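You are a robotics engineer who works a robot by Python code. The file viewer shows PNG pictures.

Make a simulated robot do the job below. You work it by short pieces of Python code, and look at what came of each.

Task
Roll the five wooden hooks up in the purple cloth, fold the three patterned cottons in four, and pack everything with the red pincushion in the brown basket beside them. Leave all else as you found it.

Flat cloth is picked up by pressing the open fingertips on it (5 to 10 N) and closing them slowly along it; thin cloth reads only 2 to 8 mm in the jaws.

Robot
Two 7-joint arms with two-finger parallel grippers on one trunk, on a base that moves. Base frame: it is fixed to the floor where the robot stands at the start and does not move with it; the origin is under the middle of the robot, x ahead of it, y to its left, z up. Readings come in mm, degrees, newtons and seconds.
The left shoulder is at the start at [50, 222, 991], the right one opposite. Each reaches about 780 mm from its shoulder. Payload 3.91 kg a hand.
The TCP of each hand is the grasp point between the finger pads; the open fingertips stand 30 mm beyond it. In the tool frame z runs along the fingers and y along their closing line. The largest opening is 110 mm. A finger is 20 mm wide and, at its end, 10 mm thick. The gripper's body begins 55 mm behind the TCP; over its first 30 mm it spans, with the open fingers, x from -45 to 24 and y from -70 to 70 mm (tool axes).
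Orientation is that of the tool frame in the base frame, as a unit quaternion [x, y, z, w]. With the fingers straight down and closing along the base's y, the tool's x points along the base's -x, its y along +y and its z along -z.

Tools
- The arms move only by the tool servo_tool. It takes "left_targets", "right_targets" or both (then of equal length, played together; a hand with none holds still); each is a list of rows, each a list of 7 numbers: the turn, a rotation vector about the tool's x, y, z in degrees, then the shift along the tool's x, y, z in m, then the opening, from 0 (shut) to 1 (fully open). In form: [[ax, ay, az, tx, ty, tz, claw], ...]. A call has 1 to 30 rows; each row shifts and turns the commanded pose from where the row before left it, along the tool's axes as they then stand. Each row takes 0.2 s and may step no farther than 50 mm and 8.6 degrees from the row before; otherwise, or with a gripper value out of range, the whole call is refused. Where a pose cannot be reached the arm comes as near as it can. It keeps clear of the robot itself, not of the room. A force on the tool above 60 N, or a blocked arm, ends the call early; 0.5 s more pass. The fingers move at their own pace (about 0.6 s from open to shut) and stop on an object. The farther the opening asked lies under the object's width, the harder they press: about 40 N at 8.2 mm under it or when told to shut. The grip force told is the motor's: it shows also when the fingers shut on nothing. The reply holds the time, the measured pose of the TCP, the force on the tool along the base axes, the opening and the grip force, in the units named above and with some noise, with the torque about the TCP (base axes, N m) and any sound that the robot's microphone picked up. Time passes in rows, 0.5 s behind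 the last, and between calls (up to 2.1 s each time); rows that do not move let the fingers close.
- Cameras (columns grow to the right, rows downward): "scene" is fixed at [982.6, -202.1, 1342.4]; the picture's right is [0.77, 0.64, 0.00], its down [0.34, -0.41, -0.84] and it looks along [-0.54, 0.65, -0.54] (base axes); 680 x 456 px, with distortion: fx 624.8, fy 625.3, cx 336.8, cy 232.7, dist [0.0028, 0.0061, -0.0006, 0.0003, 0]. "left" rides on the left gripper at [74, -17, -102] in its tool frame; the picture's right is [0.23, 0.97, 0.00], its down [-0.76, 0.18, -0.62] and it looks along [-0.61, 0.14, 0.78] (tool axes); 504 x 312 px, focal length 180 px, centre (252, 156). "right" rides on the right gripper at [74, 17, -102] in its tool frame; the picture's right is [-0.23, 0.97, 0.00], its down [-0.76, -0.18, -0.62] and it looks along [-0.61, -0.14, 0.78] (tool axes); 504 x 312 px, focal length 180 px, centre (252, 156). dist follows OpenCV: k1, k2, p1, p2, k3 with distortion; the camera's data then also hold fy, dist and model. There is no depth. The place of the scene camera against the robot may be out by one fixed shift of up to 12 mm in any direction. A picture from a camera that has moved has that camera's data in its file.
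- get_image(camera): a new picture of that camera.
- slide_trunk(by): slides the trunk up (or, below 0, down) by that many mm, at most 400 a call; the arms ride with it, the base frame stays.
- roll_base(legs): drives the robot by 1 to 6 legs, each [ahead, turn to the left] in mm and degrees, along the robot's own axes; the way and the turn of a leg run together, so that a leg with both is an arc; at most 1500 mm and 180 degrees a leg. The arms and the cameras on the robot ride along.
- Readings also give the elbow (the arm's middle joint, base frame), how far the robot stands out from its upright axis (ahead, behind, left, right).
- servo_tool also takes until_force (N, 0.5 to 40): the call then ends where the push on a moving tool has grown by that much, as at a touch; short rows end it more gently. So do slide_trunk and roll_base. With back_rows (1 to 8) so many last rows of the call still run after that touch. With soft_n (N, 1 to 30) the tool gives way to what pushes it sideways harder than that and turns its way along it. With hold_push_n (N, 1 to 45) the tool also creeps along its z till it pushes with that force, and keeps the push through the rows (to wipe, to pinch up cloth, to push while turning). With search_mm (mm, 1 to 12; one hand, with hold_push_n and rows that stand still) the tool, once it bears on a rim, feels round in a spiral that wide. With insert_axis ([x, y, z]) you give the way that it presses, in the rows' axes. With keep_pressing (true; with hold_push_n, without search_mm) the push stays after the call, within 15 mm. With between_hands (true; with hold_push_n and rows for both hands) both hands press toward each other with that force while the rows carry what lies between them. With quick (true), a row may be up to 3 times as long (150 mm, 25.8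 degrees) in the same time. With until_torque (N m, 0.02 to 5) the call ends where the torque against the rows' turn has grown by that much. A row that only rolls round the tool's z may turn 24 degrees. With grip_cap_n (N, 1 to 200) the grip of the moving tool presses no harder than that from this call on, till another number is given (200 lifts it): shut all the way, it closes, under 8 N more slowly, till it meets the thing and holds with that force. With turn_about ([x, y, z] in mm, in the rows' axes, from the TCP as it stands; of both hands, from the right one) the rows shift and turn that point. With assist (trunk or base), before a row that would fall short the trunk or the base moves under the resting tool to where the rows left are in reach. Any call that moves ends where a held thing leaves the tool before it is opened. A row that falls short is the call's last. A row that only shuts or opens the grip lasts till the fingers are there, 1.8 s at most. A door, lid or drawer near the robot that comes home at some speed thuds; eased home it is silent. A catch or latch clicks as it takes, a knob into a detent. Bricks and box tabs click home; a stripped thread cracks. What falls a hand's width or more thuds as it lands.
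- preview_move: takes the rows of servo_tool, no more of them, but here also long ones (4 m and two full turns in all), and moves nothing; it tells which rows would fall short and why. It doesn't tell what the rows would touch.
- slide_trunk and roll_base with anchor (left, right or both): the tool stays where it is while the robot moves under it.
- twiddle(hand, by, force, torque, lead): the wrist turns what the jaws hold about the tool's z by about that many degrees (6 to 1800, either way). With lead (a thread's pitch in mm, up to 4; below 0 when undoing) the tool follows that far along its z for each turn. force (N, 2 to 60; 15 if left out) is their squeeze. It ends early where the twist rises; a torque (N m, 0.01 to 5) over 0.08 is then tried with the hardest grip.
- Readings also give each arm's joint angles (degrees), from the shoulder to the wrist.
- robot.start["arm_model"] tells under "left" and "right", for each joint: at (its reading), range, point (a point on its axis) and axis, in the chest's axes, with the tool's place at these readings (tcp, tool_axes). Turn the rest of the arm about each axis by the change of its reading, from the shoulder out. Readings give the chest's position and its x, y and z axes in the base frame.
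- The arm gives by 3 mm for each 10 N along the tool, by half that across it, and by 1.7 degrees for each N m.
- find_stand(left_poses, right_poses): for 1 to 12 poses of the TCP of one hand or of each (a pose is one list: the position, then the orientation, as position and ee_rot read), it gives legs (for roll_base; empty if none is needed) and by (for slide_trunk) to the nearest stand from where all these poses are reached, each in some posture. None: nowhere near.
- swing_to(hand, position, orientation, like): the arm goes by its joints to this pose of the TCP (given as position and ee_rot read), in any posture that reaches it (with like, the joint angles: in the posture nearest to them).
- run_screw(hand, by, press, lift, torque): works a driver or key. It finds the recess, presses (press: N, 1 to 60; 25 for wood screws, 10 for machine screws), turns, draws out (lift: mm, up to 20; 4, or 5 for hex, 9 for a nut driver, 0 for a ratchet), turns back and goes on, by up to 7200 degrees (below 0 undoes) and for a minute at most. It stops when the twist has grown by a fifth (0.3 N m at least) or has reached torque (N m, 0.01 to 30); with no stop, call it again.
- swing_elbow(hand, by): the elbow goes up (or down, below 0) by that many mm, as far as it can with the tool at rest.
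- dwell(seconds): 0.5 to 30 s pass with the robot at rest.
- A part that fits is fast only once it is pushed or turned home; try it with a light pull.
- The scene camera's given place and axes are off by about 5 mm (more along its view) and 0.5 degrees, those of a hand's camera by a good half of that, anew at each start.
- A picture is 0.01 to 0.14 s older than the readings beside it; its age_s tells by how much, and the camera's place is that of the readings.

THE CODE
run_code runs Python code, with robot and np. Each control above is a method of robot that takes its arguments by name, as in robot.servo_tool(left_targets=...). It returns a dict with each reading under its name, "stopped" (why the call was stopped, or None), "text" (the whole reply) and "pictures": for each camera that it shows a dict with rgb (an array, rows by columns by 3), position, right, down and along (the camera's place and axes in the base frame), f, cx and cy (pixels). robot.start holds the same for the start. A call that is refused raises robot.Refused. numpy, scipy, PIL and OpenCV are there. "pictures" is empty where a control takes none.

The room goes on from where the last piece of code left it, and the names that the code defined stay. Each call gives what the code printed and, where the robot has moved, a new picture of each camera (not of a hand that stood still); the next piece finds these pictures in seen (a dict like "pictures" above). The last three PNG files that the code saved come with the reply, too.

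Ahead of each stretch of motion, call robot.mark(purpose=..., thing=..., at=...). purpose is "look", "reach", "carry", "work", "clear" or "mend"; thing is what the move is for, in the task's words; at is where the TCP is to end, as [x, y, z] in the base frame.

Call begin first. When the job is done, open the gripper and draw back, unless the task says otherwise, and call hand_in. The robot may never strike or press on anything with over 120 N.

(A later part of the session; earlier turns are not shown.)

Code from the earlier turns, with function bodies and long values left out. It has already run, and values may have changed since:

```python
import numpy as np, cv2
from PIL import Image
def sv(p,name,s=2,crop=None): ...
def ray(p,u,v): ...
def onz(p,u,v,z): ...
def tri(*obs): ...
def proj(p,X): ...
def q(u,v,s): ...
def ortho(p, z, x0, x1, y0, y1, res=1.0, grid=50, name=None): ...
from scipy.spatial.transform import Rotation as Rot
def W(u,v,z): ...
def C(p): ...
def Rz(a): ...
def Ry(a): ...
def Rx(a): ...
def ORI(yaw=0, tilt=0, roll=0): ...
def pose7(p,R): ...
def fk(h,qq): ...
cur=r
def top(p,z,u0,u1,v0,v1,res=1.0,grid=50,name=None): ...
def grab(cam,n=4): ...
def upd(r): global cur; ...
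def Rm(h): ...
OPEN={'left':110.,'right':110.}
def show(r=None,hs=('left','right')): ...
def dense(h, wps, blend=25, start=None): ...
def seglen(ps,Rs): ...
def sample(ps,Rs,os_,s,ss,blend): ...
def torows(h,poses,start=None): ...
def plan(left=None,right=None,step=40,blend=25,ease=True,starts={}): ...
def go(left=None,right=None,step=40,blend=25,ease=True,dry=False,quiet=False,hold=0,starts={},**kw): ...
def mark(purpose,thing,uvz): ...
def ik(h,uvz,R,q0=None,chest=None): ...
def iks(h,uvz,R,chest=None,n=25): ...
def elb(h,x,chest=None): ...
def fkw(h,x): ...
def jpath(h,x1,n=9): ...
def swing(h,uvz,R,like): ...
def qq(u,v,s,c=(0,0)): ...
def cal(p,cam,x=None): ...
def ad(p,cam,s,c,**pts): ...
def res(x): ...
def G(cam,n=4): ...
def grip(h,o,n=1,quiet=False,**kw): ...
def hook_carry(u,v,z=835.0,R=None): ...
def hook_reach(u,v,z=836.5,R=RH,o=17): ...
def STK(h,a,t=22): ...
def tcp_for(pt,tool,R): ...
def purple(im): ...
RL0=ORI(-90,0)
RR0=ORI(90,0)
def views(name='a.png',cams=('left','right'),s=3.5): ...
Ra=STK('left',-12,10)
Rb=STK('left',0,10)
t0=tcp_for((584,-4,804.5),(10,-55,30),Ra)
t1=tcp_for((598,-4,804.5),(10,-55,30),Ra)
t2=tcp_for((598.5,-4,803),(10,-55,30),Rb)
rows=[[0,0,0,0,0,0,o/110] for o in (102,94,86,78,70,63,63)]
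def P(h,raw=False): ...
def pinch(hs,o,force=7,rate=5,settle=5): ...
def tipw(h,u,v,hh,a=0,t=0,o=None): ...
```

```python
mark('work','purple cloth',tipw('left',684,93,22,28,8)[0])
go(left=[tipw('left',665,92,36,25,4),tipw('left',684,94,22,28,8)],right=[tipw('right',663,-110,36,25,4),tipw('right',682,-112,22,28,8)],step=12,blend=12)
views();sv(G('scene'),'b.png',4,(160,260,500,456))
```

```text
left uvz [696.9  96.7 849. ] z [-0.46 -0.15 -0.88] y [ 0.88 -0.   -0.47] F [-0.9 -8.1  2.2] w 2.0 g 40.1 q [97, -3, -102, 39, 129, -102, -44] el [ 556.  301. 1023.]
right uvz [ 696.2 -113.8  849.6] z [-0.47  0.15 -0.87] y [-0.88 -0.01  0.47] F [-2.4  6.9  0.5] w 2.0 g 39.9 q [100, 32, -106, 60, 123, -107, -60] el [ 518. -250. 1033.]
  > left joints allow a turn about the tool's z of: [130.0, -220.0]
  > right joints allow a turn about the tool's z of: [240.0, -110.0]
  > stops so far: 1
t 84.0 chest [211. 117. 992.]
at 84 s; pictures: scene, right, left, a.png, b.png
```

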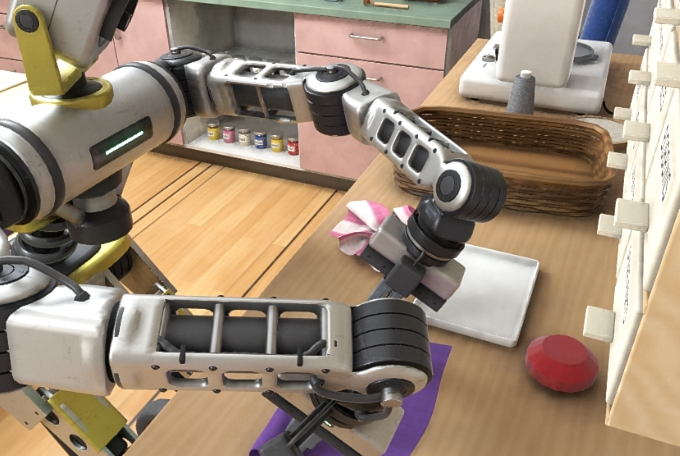

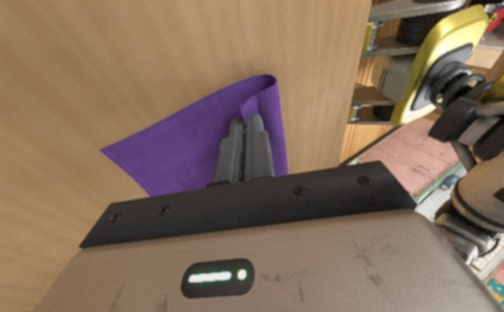

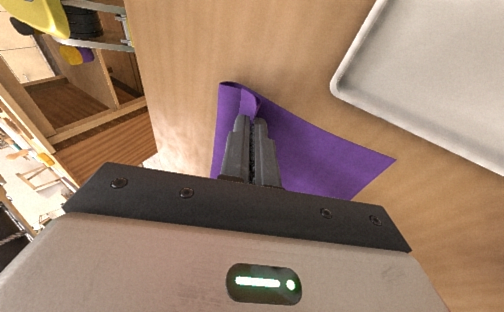

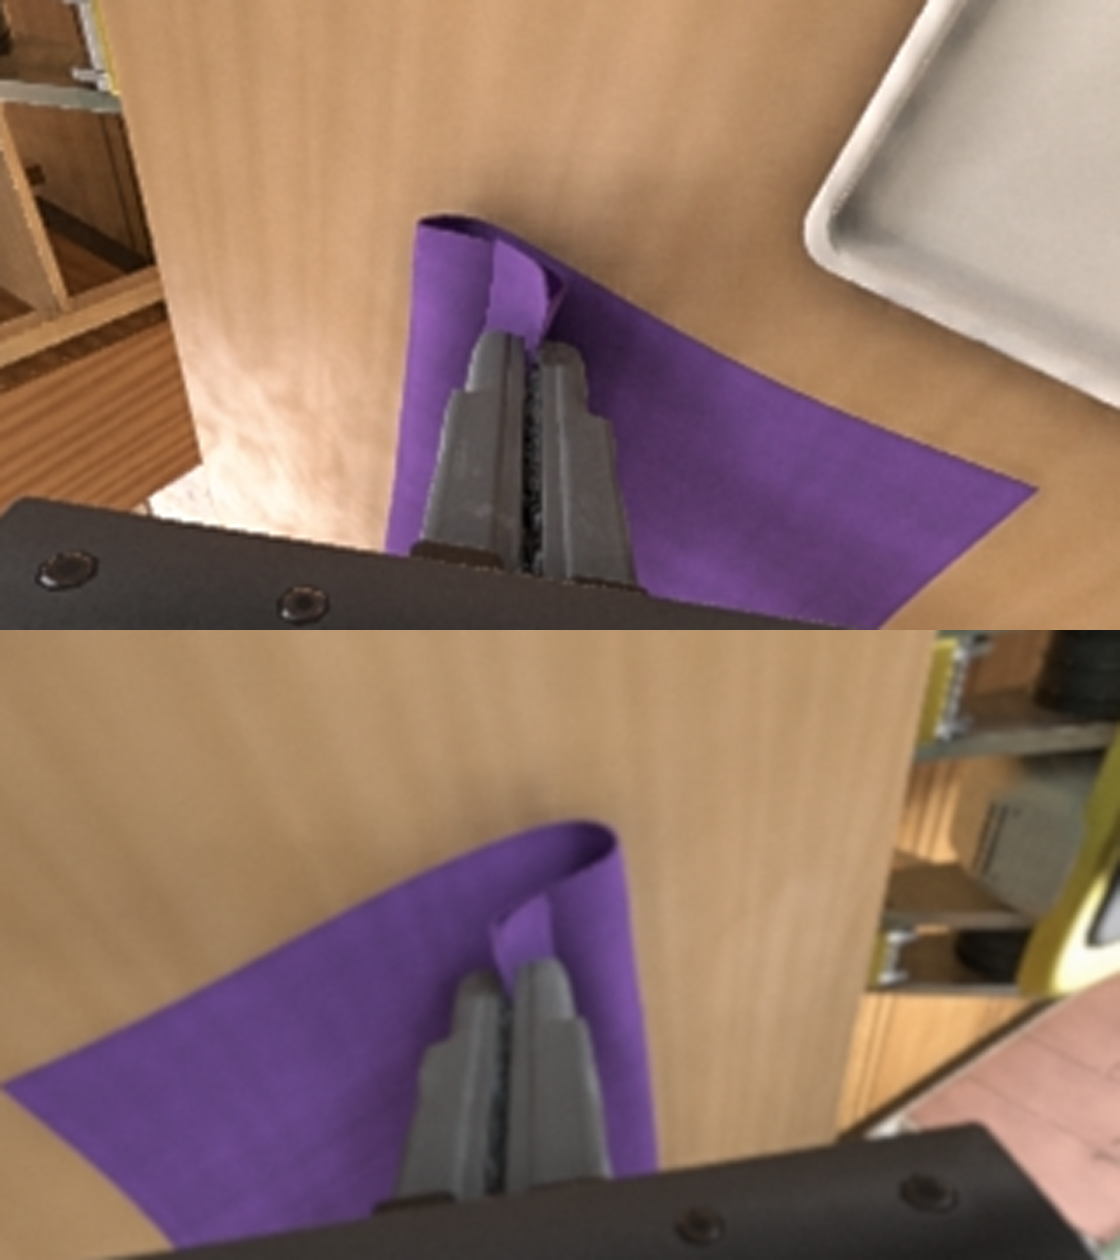

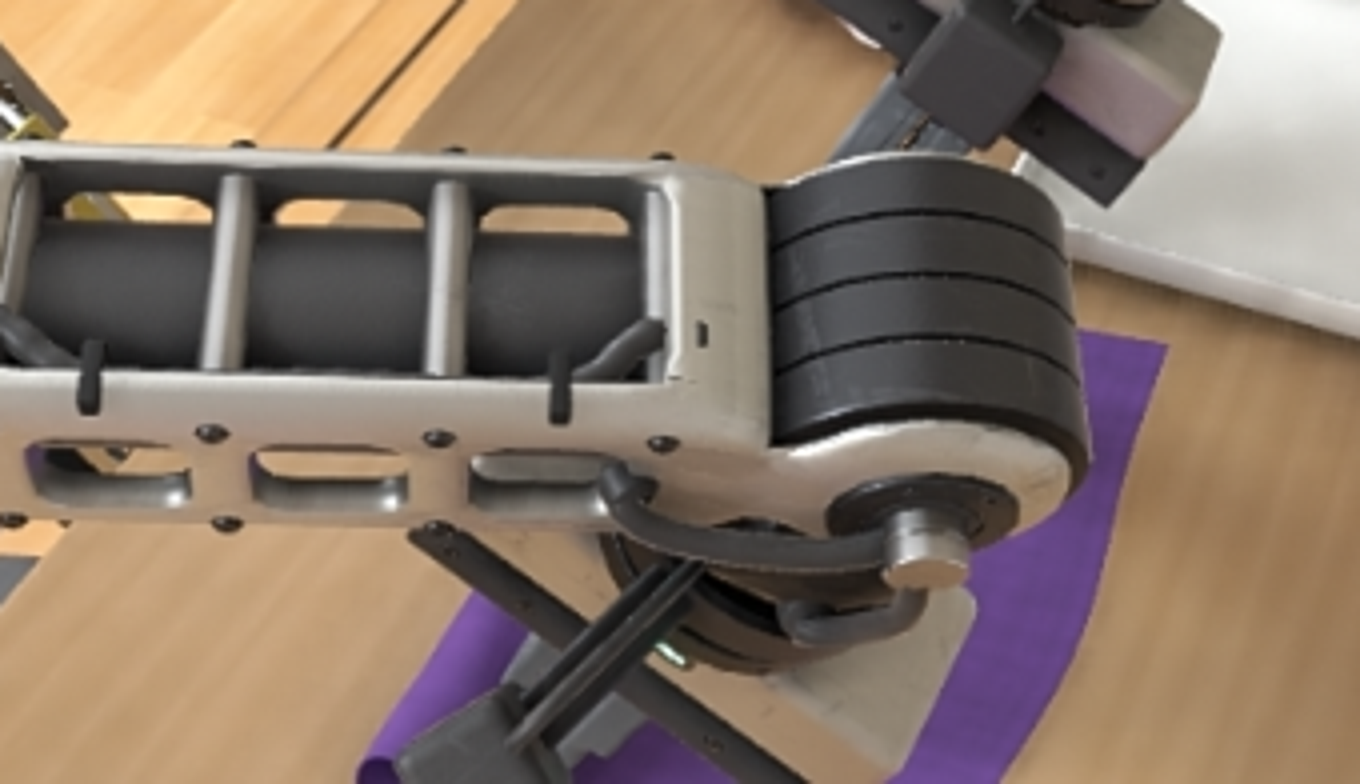

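```python
Lx=G('left');Rx_=G('right');Sx=G('scene')
print(C(onz(Lx,*qq(415,235,3.5,(100,20)),815)),C(onz(Lx,*qq(388,550,3.5,(100,20)),815)))
print(C(onz(Rx_,*qq(620,845-630,3.5,(100,20)),815)),C(onz(Rx_,*qq(657,1160-630,3.5,(100,20)),815)))
print(C(onz(Sx,*qq(358,770,4,(160,260)),815)),C(onz(Sx,*qq(470,595,4,(160,260)),815)))
Image.fromarray(np.hstack([top(x,812,560,820,-160,150,0.45,20) for x in (Lx,Rx_)])).save('b.png')
```

```text
[644.02956702 107.7295278  815.        ] [645.29535184 -20.77031341 815.        ]
[ 643.48146547 -130.2654741   815.        ] [643.33137088  -6.87519549 815.        ]
[ 643.69351091 -132.81013312  815.        ] [642.8539526  -71.68322944 815.        ]
at 84 s; pictures: b.png
```

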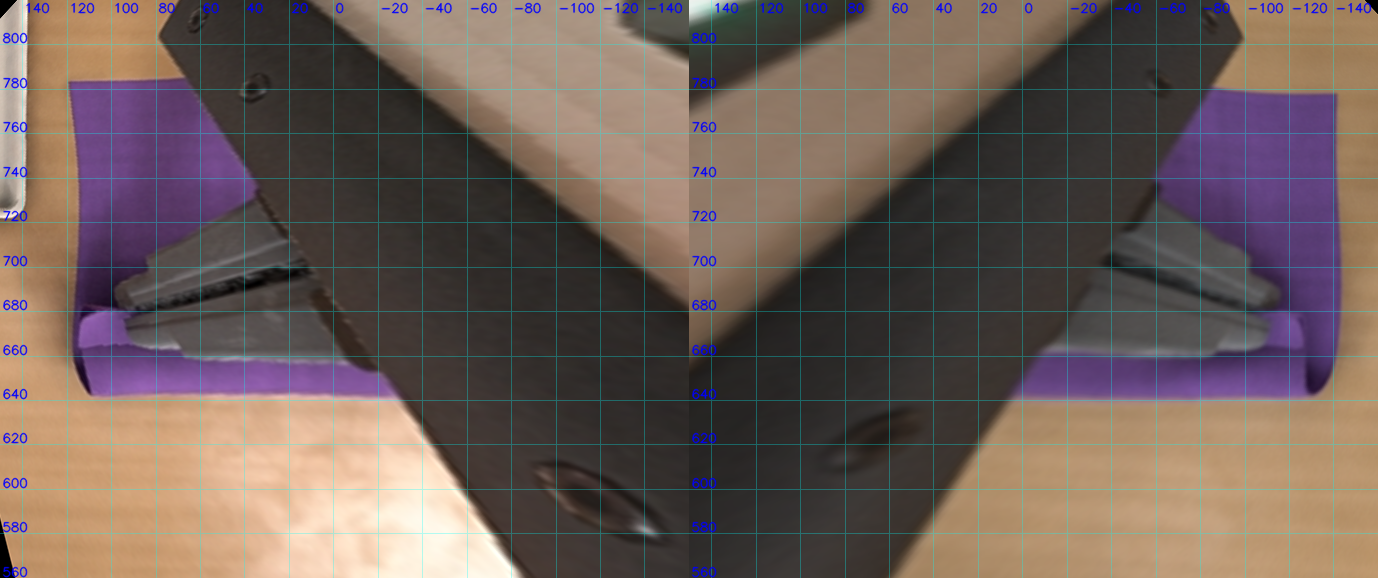

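```python
mark('work','purple cloth',tipw('left',692,90,13,28,8)[0])
go(left=[tipw('left',692,90.5,13,28,8)],right=[tipw('right',690,-108.5,13,28,8)],step=6,quiet=True)
mark('clear','purple cloth',tipw('left',680,70,75,0,20)[0])
grip(('left','right'),12,quiet=True)
go(left=[tipw('left',708,91,30,25,10,16),tipw('left',705,90,60,12,16,30),tipw('left',670,75,75,0,20,60)],right=[tipw('right',706,-109,30,25,10,16),tipw('right',703,-108,60,12,16,30),tipw('right',670,-95,75,0,20,60)],step=25,blend=12)
views();sv(G('scene'),'b.png',4,(160,260,500,456))
```

```text
left uvz [670.3  86.7 904.1] z [ 0.   -0.33 -0.94] y [1. 0. 0.] F [ 0.2 -0.8  0.1] w 59.9 g 0.1 q [110, 17, -100, 85, 117, -70, -25] el [ 536.  406. 1087.]
right uvz [ 669.8 -106.2  903.4] z [ 0.    0.33 -0.94] y [-1.  0. -0.] F [-0.3 -0.7  0.3] w 59.9 g 0.1 q [109, 55, -99, 95, 116, -83, -50] el [ 437. -338. 1050.]
  > left joints allow a turn about the tool's z of: [150.0, -220.0]
  > right joints allow a turn about the tool's z of: [240.0, -120.0]
  > stops so far: 1
t 88.8 chest [211. 117. 991.]
at 89 s; pictures: scene, right, left, a.png, b.png
```

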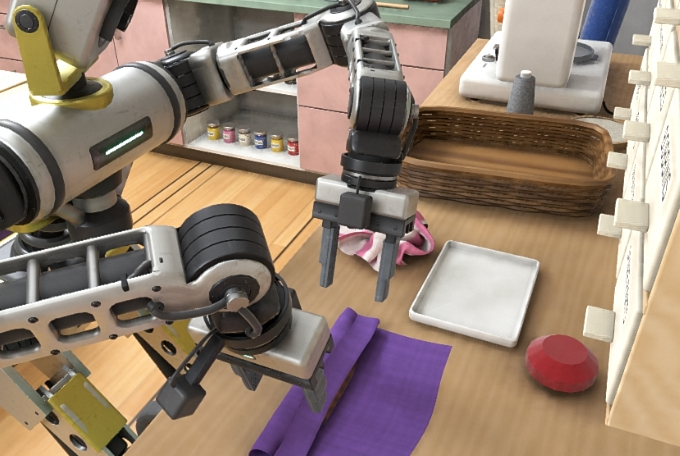

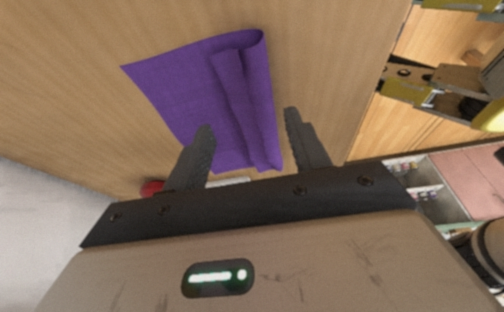

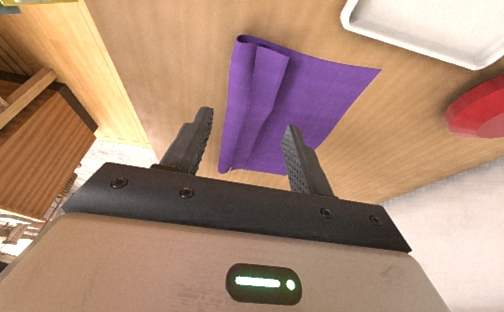

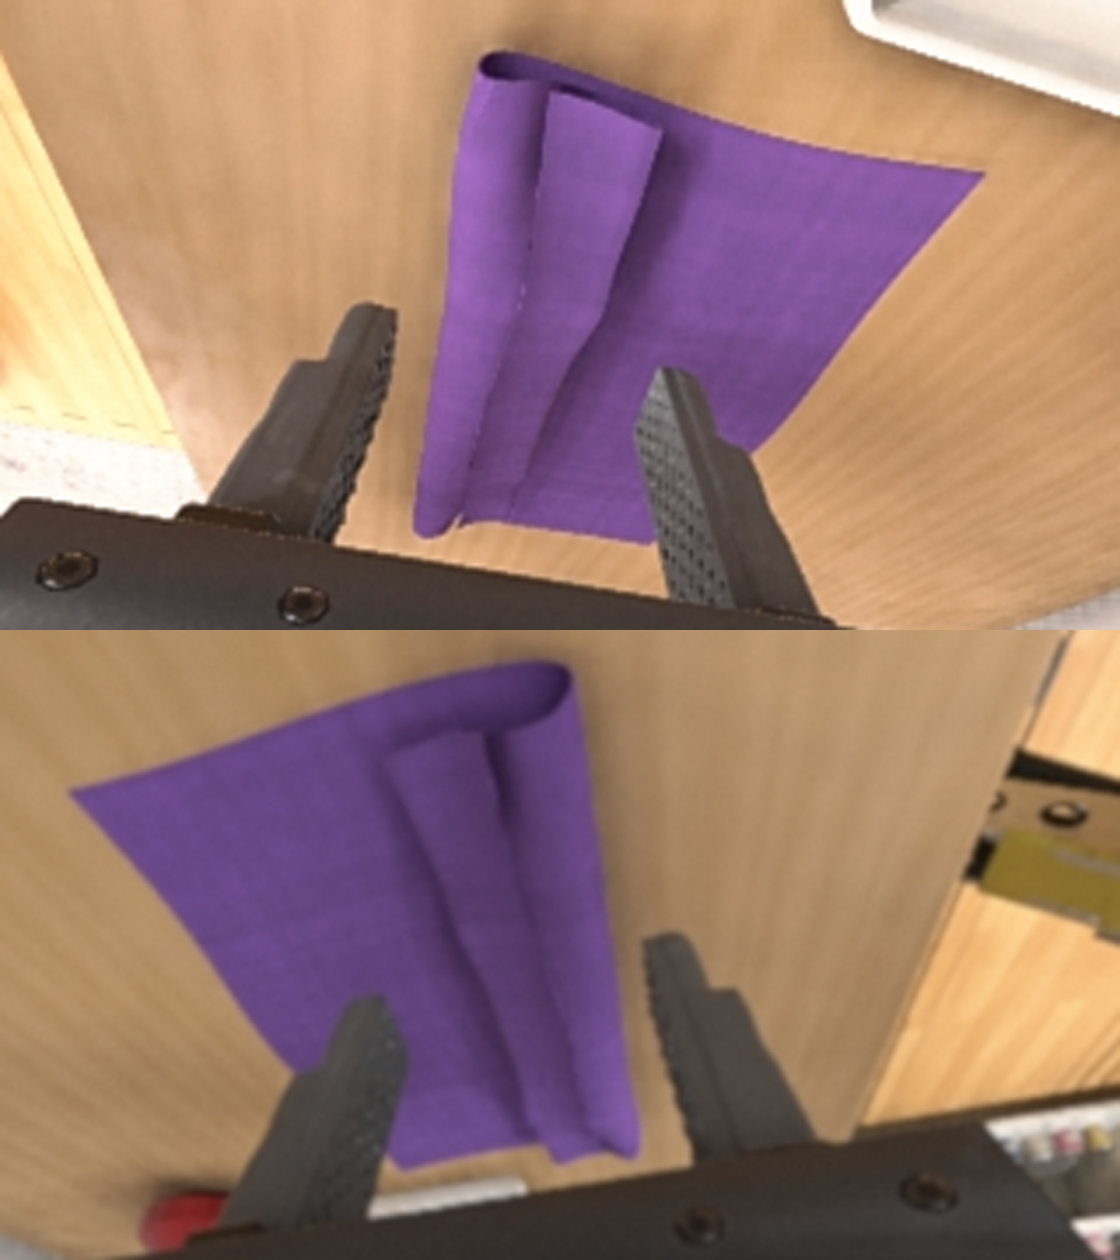

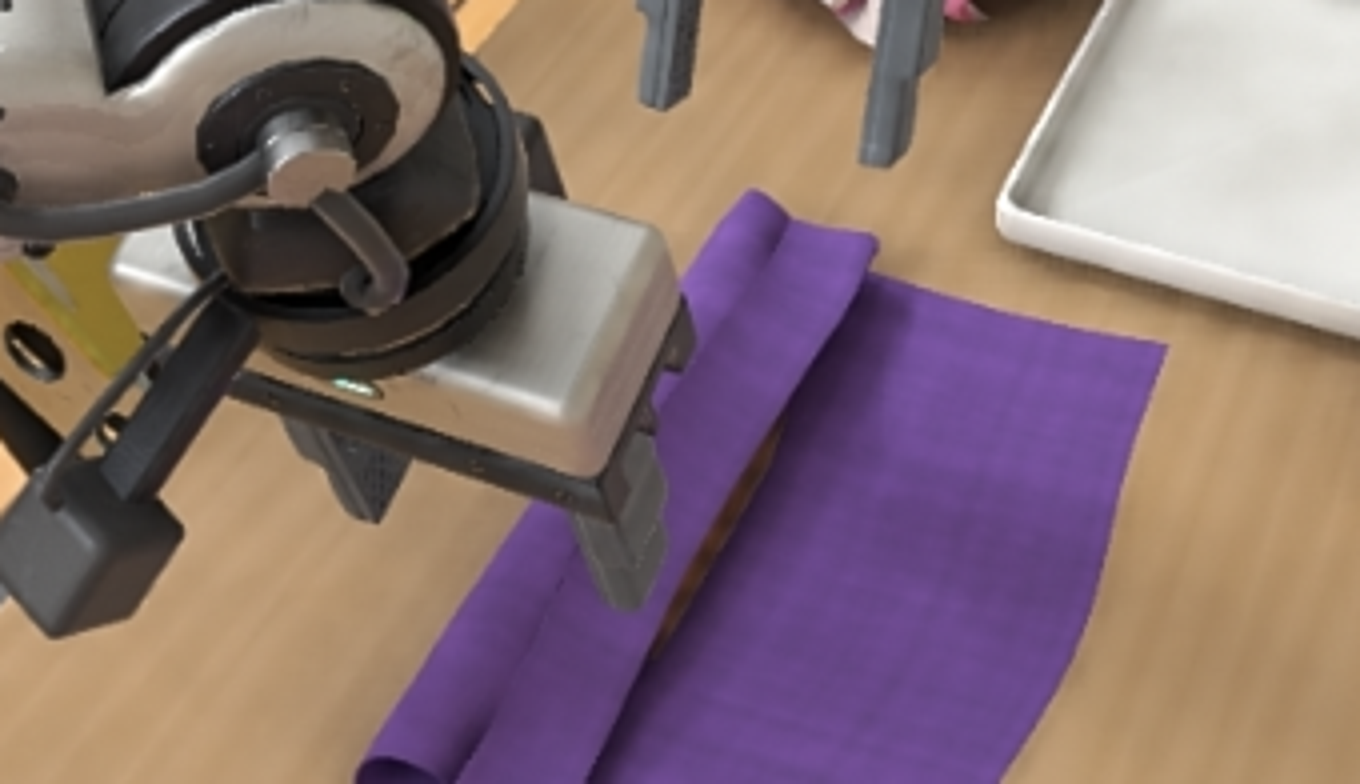

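```python
Lx=G('left');Rx_=G('right');Sx=G('scene')
Image.fromarray(np.hstack([top(x,818,600,800,-160,150,0.6,20) for x in (Lx,Rx_,Sx)])).save('b.png')
sv(Lx,'a.png',10,(215,25,315,105));sv(Rx_,'c.png',10,(185,15,285,95))
c=(100,20)
def T(*o): 
    x,e=tri(*o);return C(x).round(1),e
print('hem corner L',T((Lx,*qq(661,130,3.5,c)),(Sx,*qq(878,237,4,(160,260))),(Rx_,*qq(557,1163-630,3.5,c))))
print('hem corner R',T((Lx,*qq(512,521,3.5,c)),(Rx_,*qq(385,758-630,3.5,c))))
print('loop top L',T((Lx,*qq(497,82,3.5,c)),(Sx,*qq(752,190,4,(160,260)))))
def bund(h,u,v,z,a,t=20,e=6,o=None):
    R=STK(h,a,t);return (tcp_for((u,v,z),(0,0,30-e),R),R,o)
for u in (640,620,600):
  for a in (-50,50):
    print(u,a,[ik(h,*bund(h,u,v,830,a)[:2]) for h,v in (('left',21),('right',-35))])
```

```text
hem corner L (array([693.3, 109.1, 815.1]), [0.6, 0.8, 1.1])
hem corner R (array([ 697.1, -123.3,  805.2]), [1.4, 1.4])
loop top L (array([650.6, 111.3, 819.5]), [1.4, 1.4])
640 -50 [(array([  98.,    9., -103.,  119.,   37.,  -76.,   23.]), 0.0), (array([ 86.,  69., -94., 142.,  37., -55., -10.]), 0.0)]
640 50 [(array([  86.,  -18.,  -89.,   13.,  134., -114.,  -40.]), 0.2), (array([  91.,   28., -100.,   57.,  140., -113.,  -46.]), 0.0)]
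620 -50 [(array([  99.,    8., -103.,  122.,   37.,  -79.,   26.]), 0.0), (array([ 78.,  70., -86., 144.,  37., -57., -12.]), 10.1)]
620 50 [(array([  87.,   -7.,  -92.,   37.,  140., -104.,  -31.]), 0.0), (array([  92.,   32., -101.,   65.,  142., -109.,  -43.]), 0.0)]
600 -50 [(array([  99.,    6., -103.,  125.,   37.,  -82.,   29.]), 0.0), (array([ 67.,  70., -74., 144.,  40., -58., -17.]), 28.5)]
600 50 [(array([ 88.,  -2., -93.,  48., 142., -98., -27.]), 0.0), (array([  93.,   35., -102.,   73.,  143., -106.,  -41.]), 0.0)]
at 89 s; pictures: b.png, a.png, c.png
```

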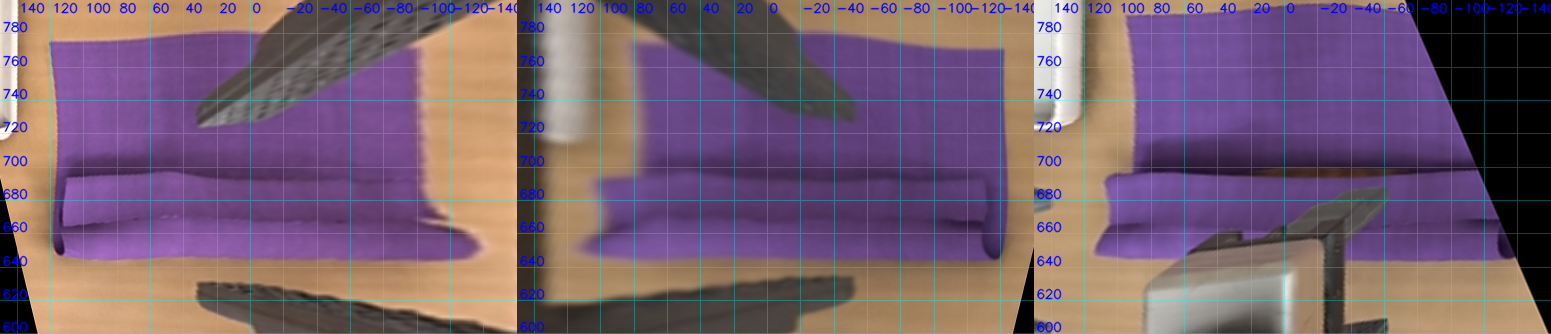

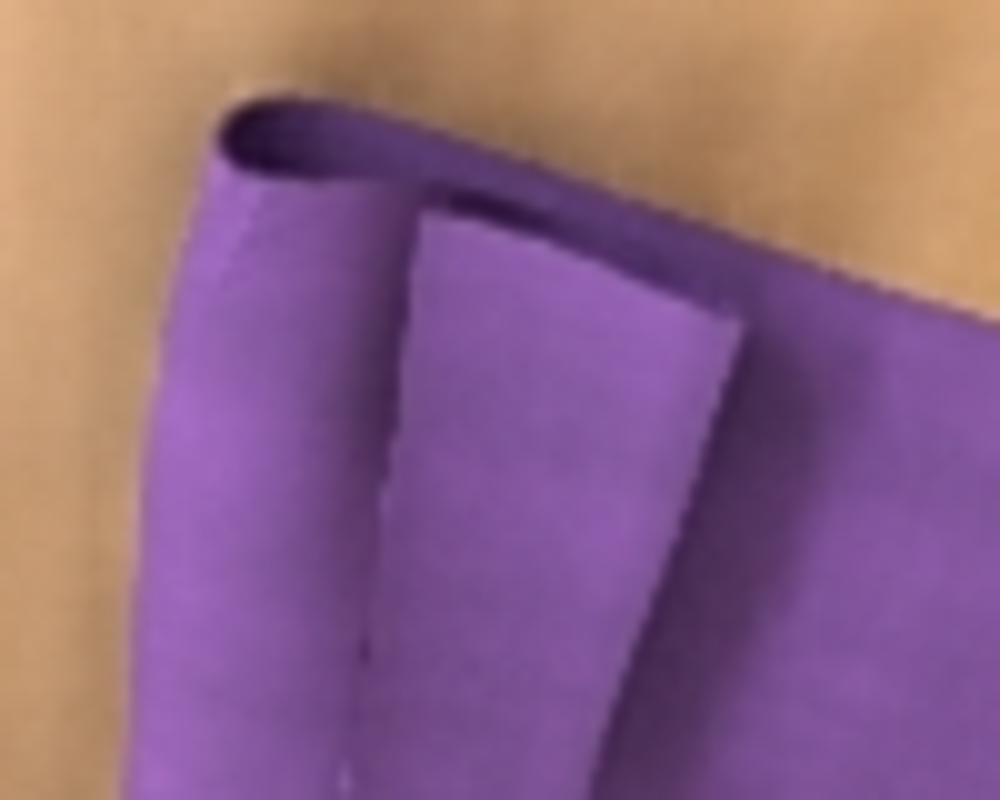

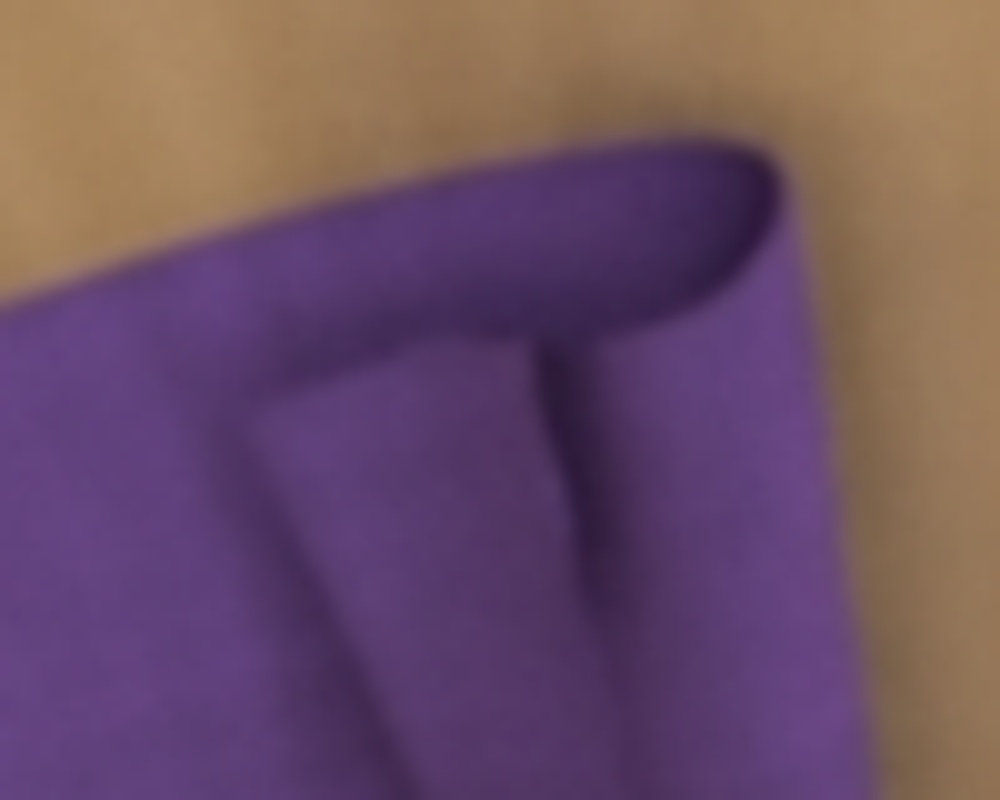

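```python
VL,VR=22,-36
def low(h,u,v,hh,o=None,t=20):  # lowest fingertip corner at height hh, upright
    R=STK(h,0,t);return (tcp_for((u,v,801+hh),(10,0,30),R),R,o)
wl=[low('left',669,VL+12,40,64),low('left',669,VL+8,2.5,64)];wr=[low('right',669,VR-12,40,64),low('right',669,VR-8,2.5,64)]
print(wl[-1][0],wr[-1][0])
go(left=wl,right=wr,step=25,blend=12,dry=True)
mark('reach','purple cloth',wl[-1][0])
r=go(left=wl,right=wr,step=25,blend=12)
if not r['stopped']:
    mark('work','purple cloth',wl[-1][0])
    rows=[[0,0,0,0,0,0,o/110] for o in (50,33)]
    upd(robot.servo_tool(left_targets=rows,right_targets=rows,grip_cap_n=25));OPEN.update(left=33,right=33);show()
views();sv(G('scene'),'b.png',4,(160,260,500,456))
```

```text
[669.          30.86367809 835.11098006] [669.         -44.86367809 835.11098006]
6 rows: every row is in reach
left uvz [669.   30.8 834.7] z [-0.   -0.34 -0.94] y [ 1.  0. -0.] F [-1.4 -1.1  0.8] w 63.0 g 0.0 q [103, 7, -104, 80, 113, -62, -23] el [ 553.  356. 1054.]
right uvz [669.1 -44.4 835. ] z [-0.    0.34 -0.94] y [-1.    0.01  0.  ] F [-2.   0.1  0.7] w 63.0 g 0.0 q [102, 48, -102, 99, 111, -71, -43] el [ 468. -316. 1032.]
  > left joints allow a turn about the tool's z of: [150.0, -220.0]
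  > right joints allow a turn about the tool's z of: [230.0, -130.0]
  > stops so far: 1
t 90.4 chest [211. 117. 992.]
left uvz [668.8  31.  834.7] z [-0.   -0.34 -0.94] y [ 1.  0. -0.] F [-1.8 -1.4  0.9] w 33.0 g 0.1 q [103, 7, -104, 80, 113, -62, -23] el [ 553.  357. 1054.]
right uvz [668.7 -44.6 835.1] z [-0.    0.34 -0.94] y [-1.  0.  0.] F [-1.8  0.5  1.2] w 33.0 g 0.4 q [102, 48, -102, 99, 111, -71, -43] el [ 468. -316. 1032.]
  > left joints allow a turn about the tool's z of: [150.0, -220.0]
  > right joints allow a turn about the tool's z of: [230.0, -130.0]
  > stops so far: 1
t 92.0 chest [211. 117. 992.]
at 93 s; pictures: scene, right, left, a.png, b.png
```

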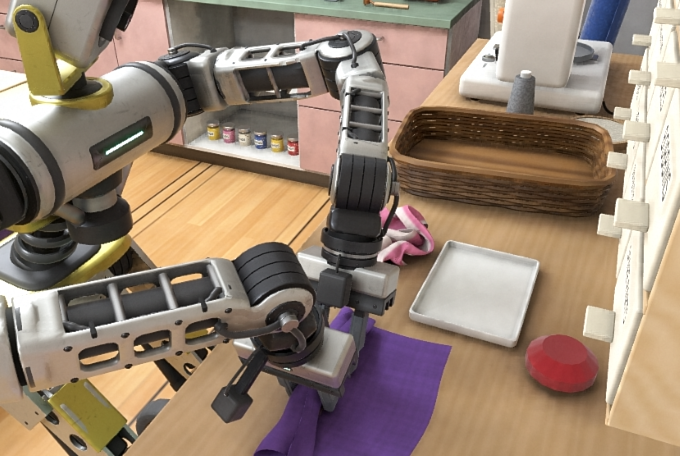

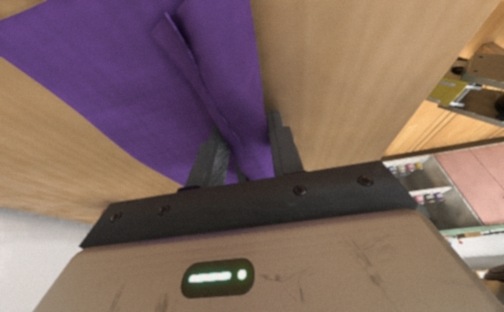

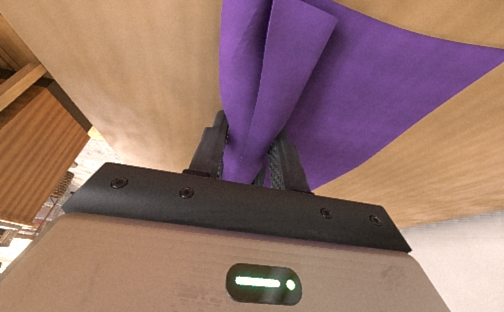

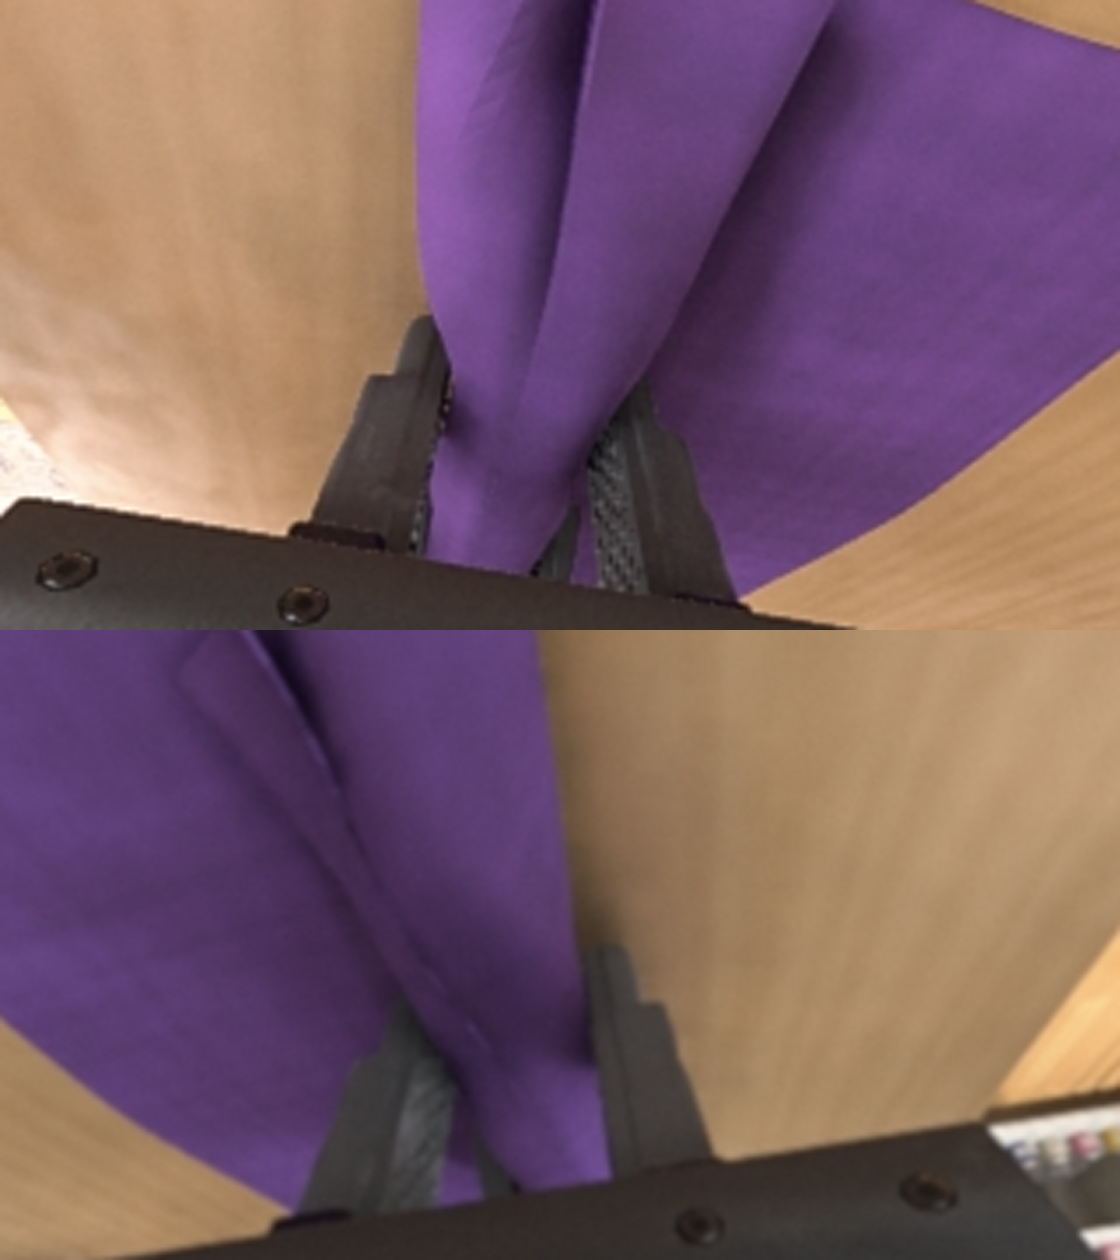

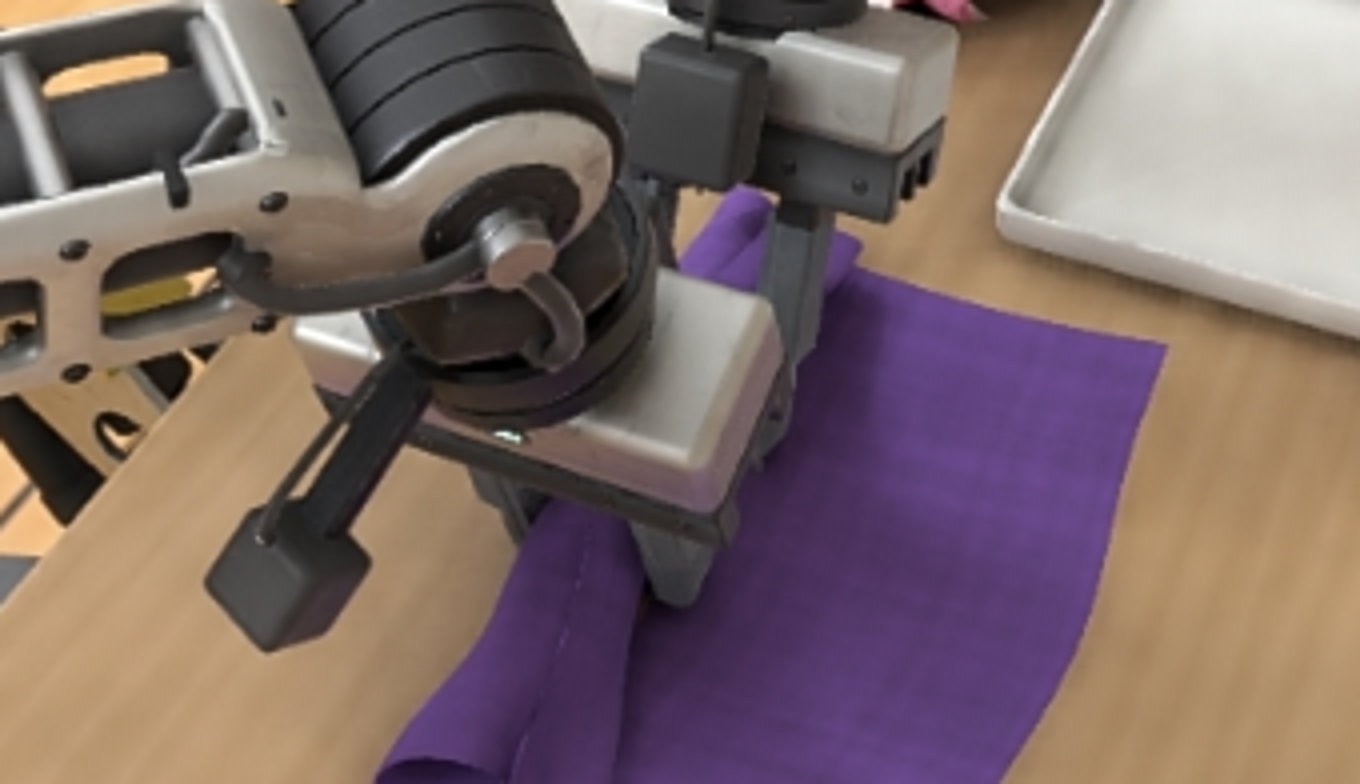

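```python
grip(('left','right'),20,grip_cap_n=15)
views();sv(G('scene'),'b.png',4,(160,260,500,456))
```

```text
left uvz [669.1  30.8 835.1] z [-0.   -0.34 -0.94] y [ 1.  0. -0.] F [-1.4 -1.2  1.1] w 24.1 g 11.6 q [103, 7, -104, 80, 113, -62, -23] el [ 553.  357. 1054.]
right uvz [668.9 -44.6 835.3] z [-0.    0.34 -0.94] y [-1.    0.    0.01] F [-2.1  0.6  1.1] w 24.1 g 11.6 q [102, 48, -102, 99, 111, -71, -43] el [ 468. -316. 1031.]
  > left joints allow a turn about the tool's z of: [150.0, -220.0]
  > right joints allow a turn about the tool's z of: [230.0, -130.0]
  > stops so far: 1
t 94.1 chest [211. 117. 992.]
at 94 s; pictures: scene, right, left, a.png, b.png
```

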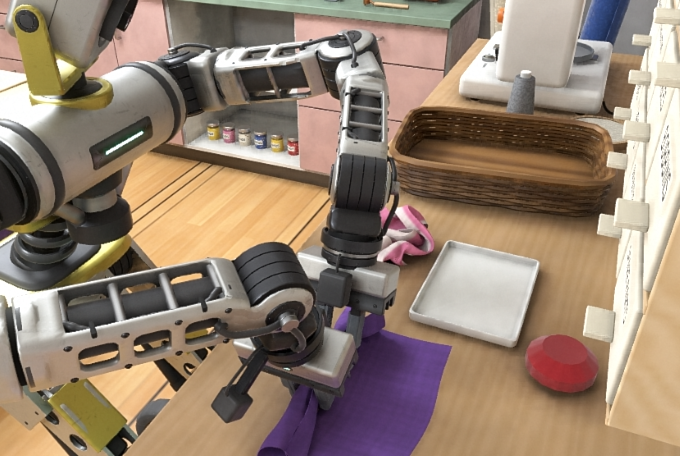

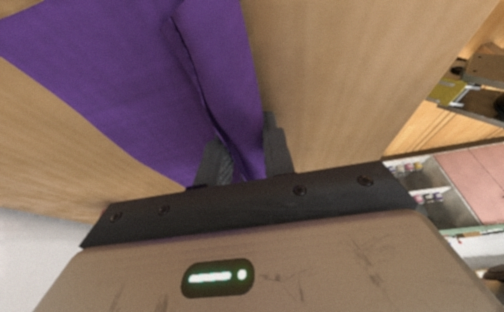

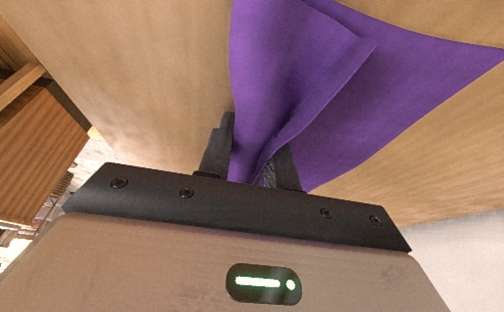

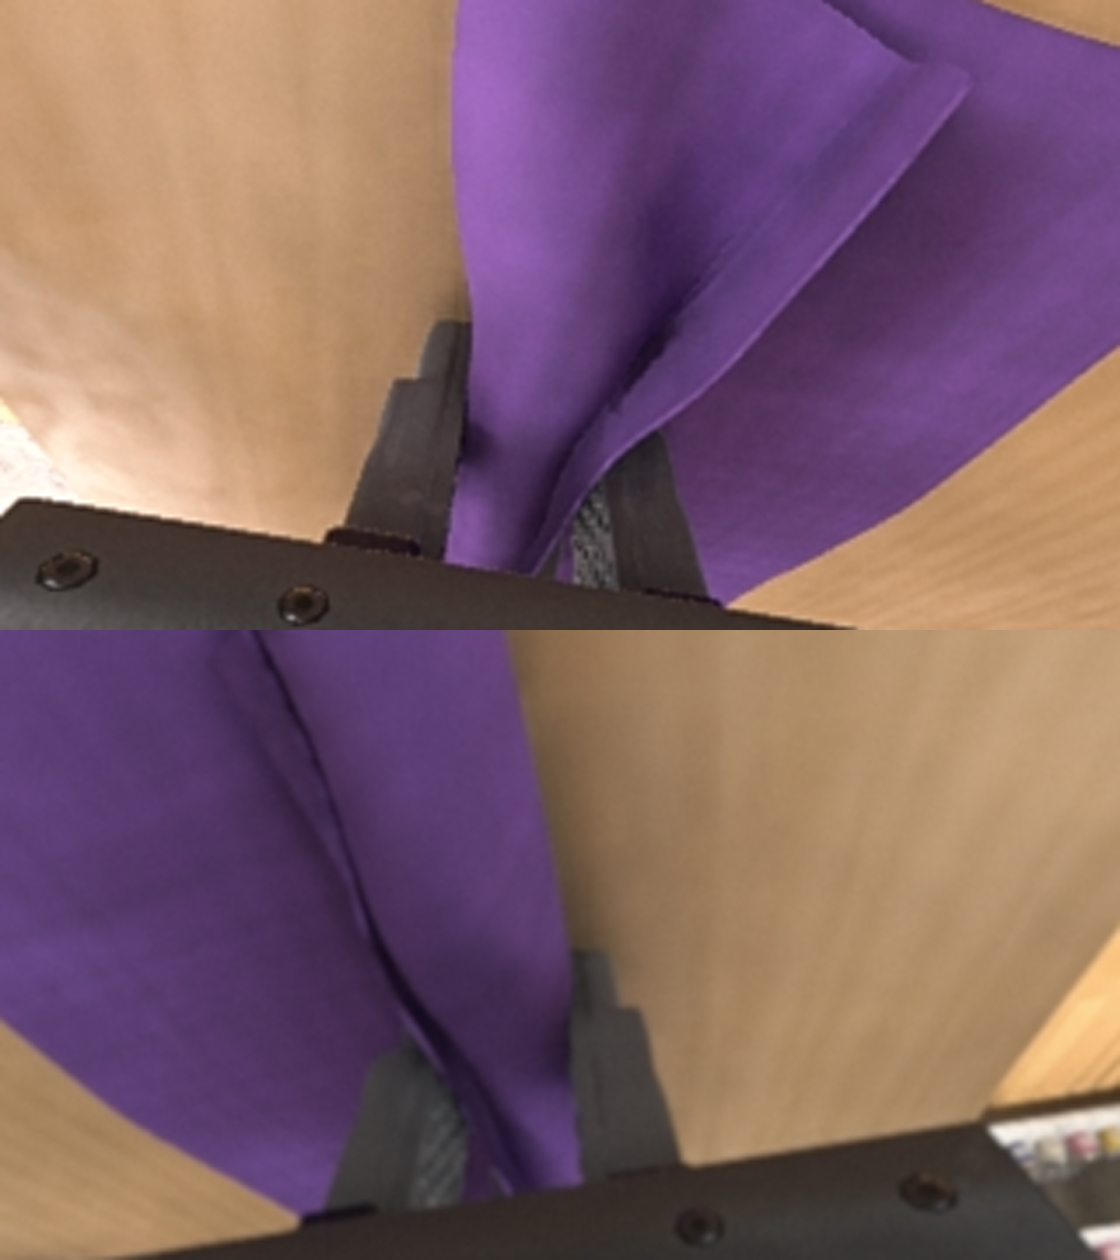

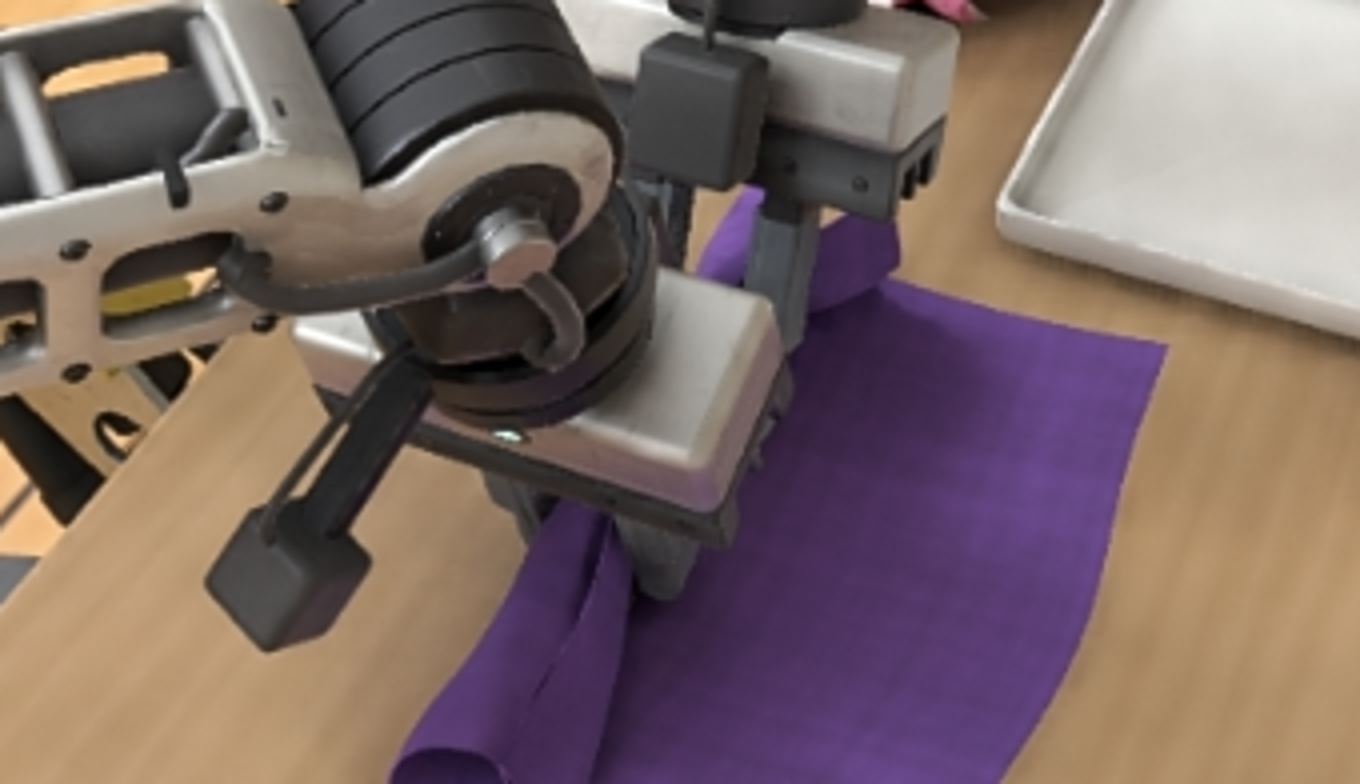

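```python
VH={'left':24.2,'right':-38.0}
def zc_for(a,w,e,gap=2.5): a=np.radians(abs(a));return 801+gap+(e*0.94+3.4)*np.cos(a)+(w/2+9)*np.sin(a)
wl=[];wr=[]
for f in np.linspace(0,1,7)[1:]:
    a=45*f;u=669-32*f;z=max(817,zc_for(a,24,10.7))+3*f*f
    wl.append(bund('left',u,VH['left'],z,a,20,10.7));wr.append(bund('right',u,VH['right'],z,a,20,10.7))
print(z)
mark('work','purple cloth',wl[-1][0])
r=go(left=wl,right=wr,step=28,blend=0)
views();sv(G('scene'),'b.png',4,(160,260,500,456))
```

```text
830.8654854661261
left uvz [649.4  30.8 843.7] z [-0.67 -0.34 -0.66] y [ 0.71 -0.   -0.71] F [-0.7 -3.1  1.4] w 23.5 g 12.2 q [89, -7, -93, 36, 138, -102, -34] el [554. 281. 983.]
right uvz [650.1 -44.9 843.8] z [-0.67  0.34 -0.66] y [-0.71 -0.    0.71] F [-1.8 -1.9  1.2] w 23.8 g 12.4 q [94, 32, -101, 64, 139, -107, -46] el [ 523. -246. 1004.]
  > left joints allow a turn about the tool's z of: [140.0, -210.0]
  > right joints allow a turn about the tool's z of: [230.0, -130.0]
  > stops so far: 1
t 96.9 chest [211. 117. 991.]
at 97 s; pictures: scene, right, left, a.png, b.png
```

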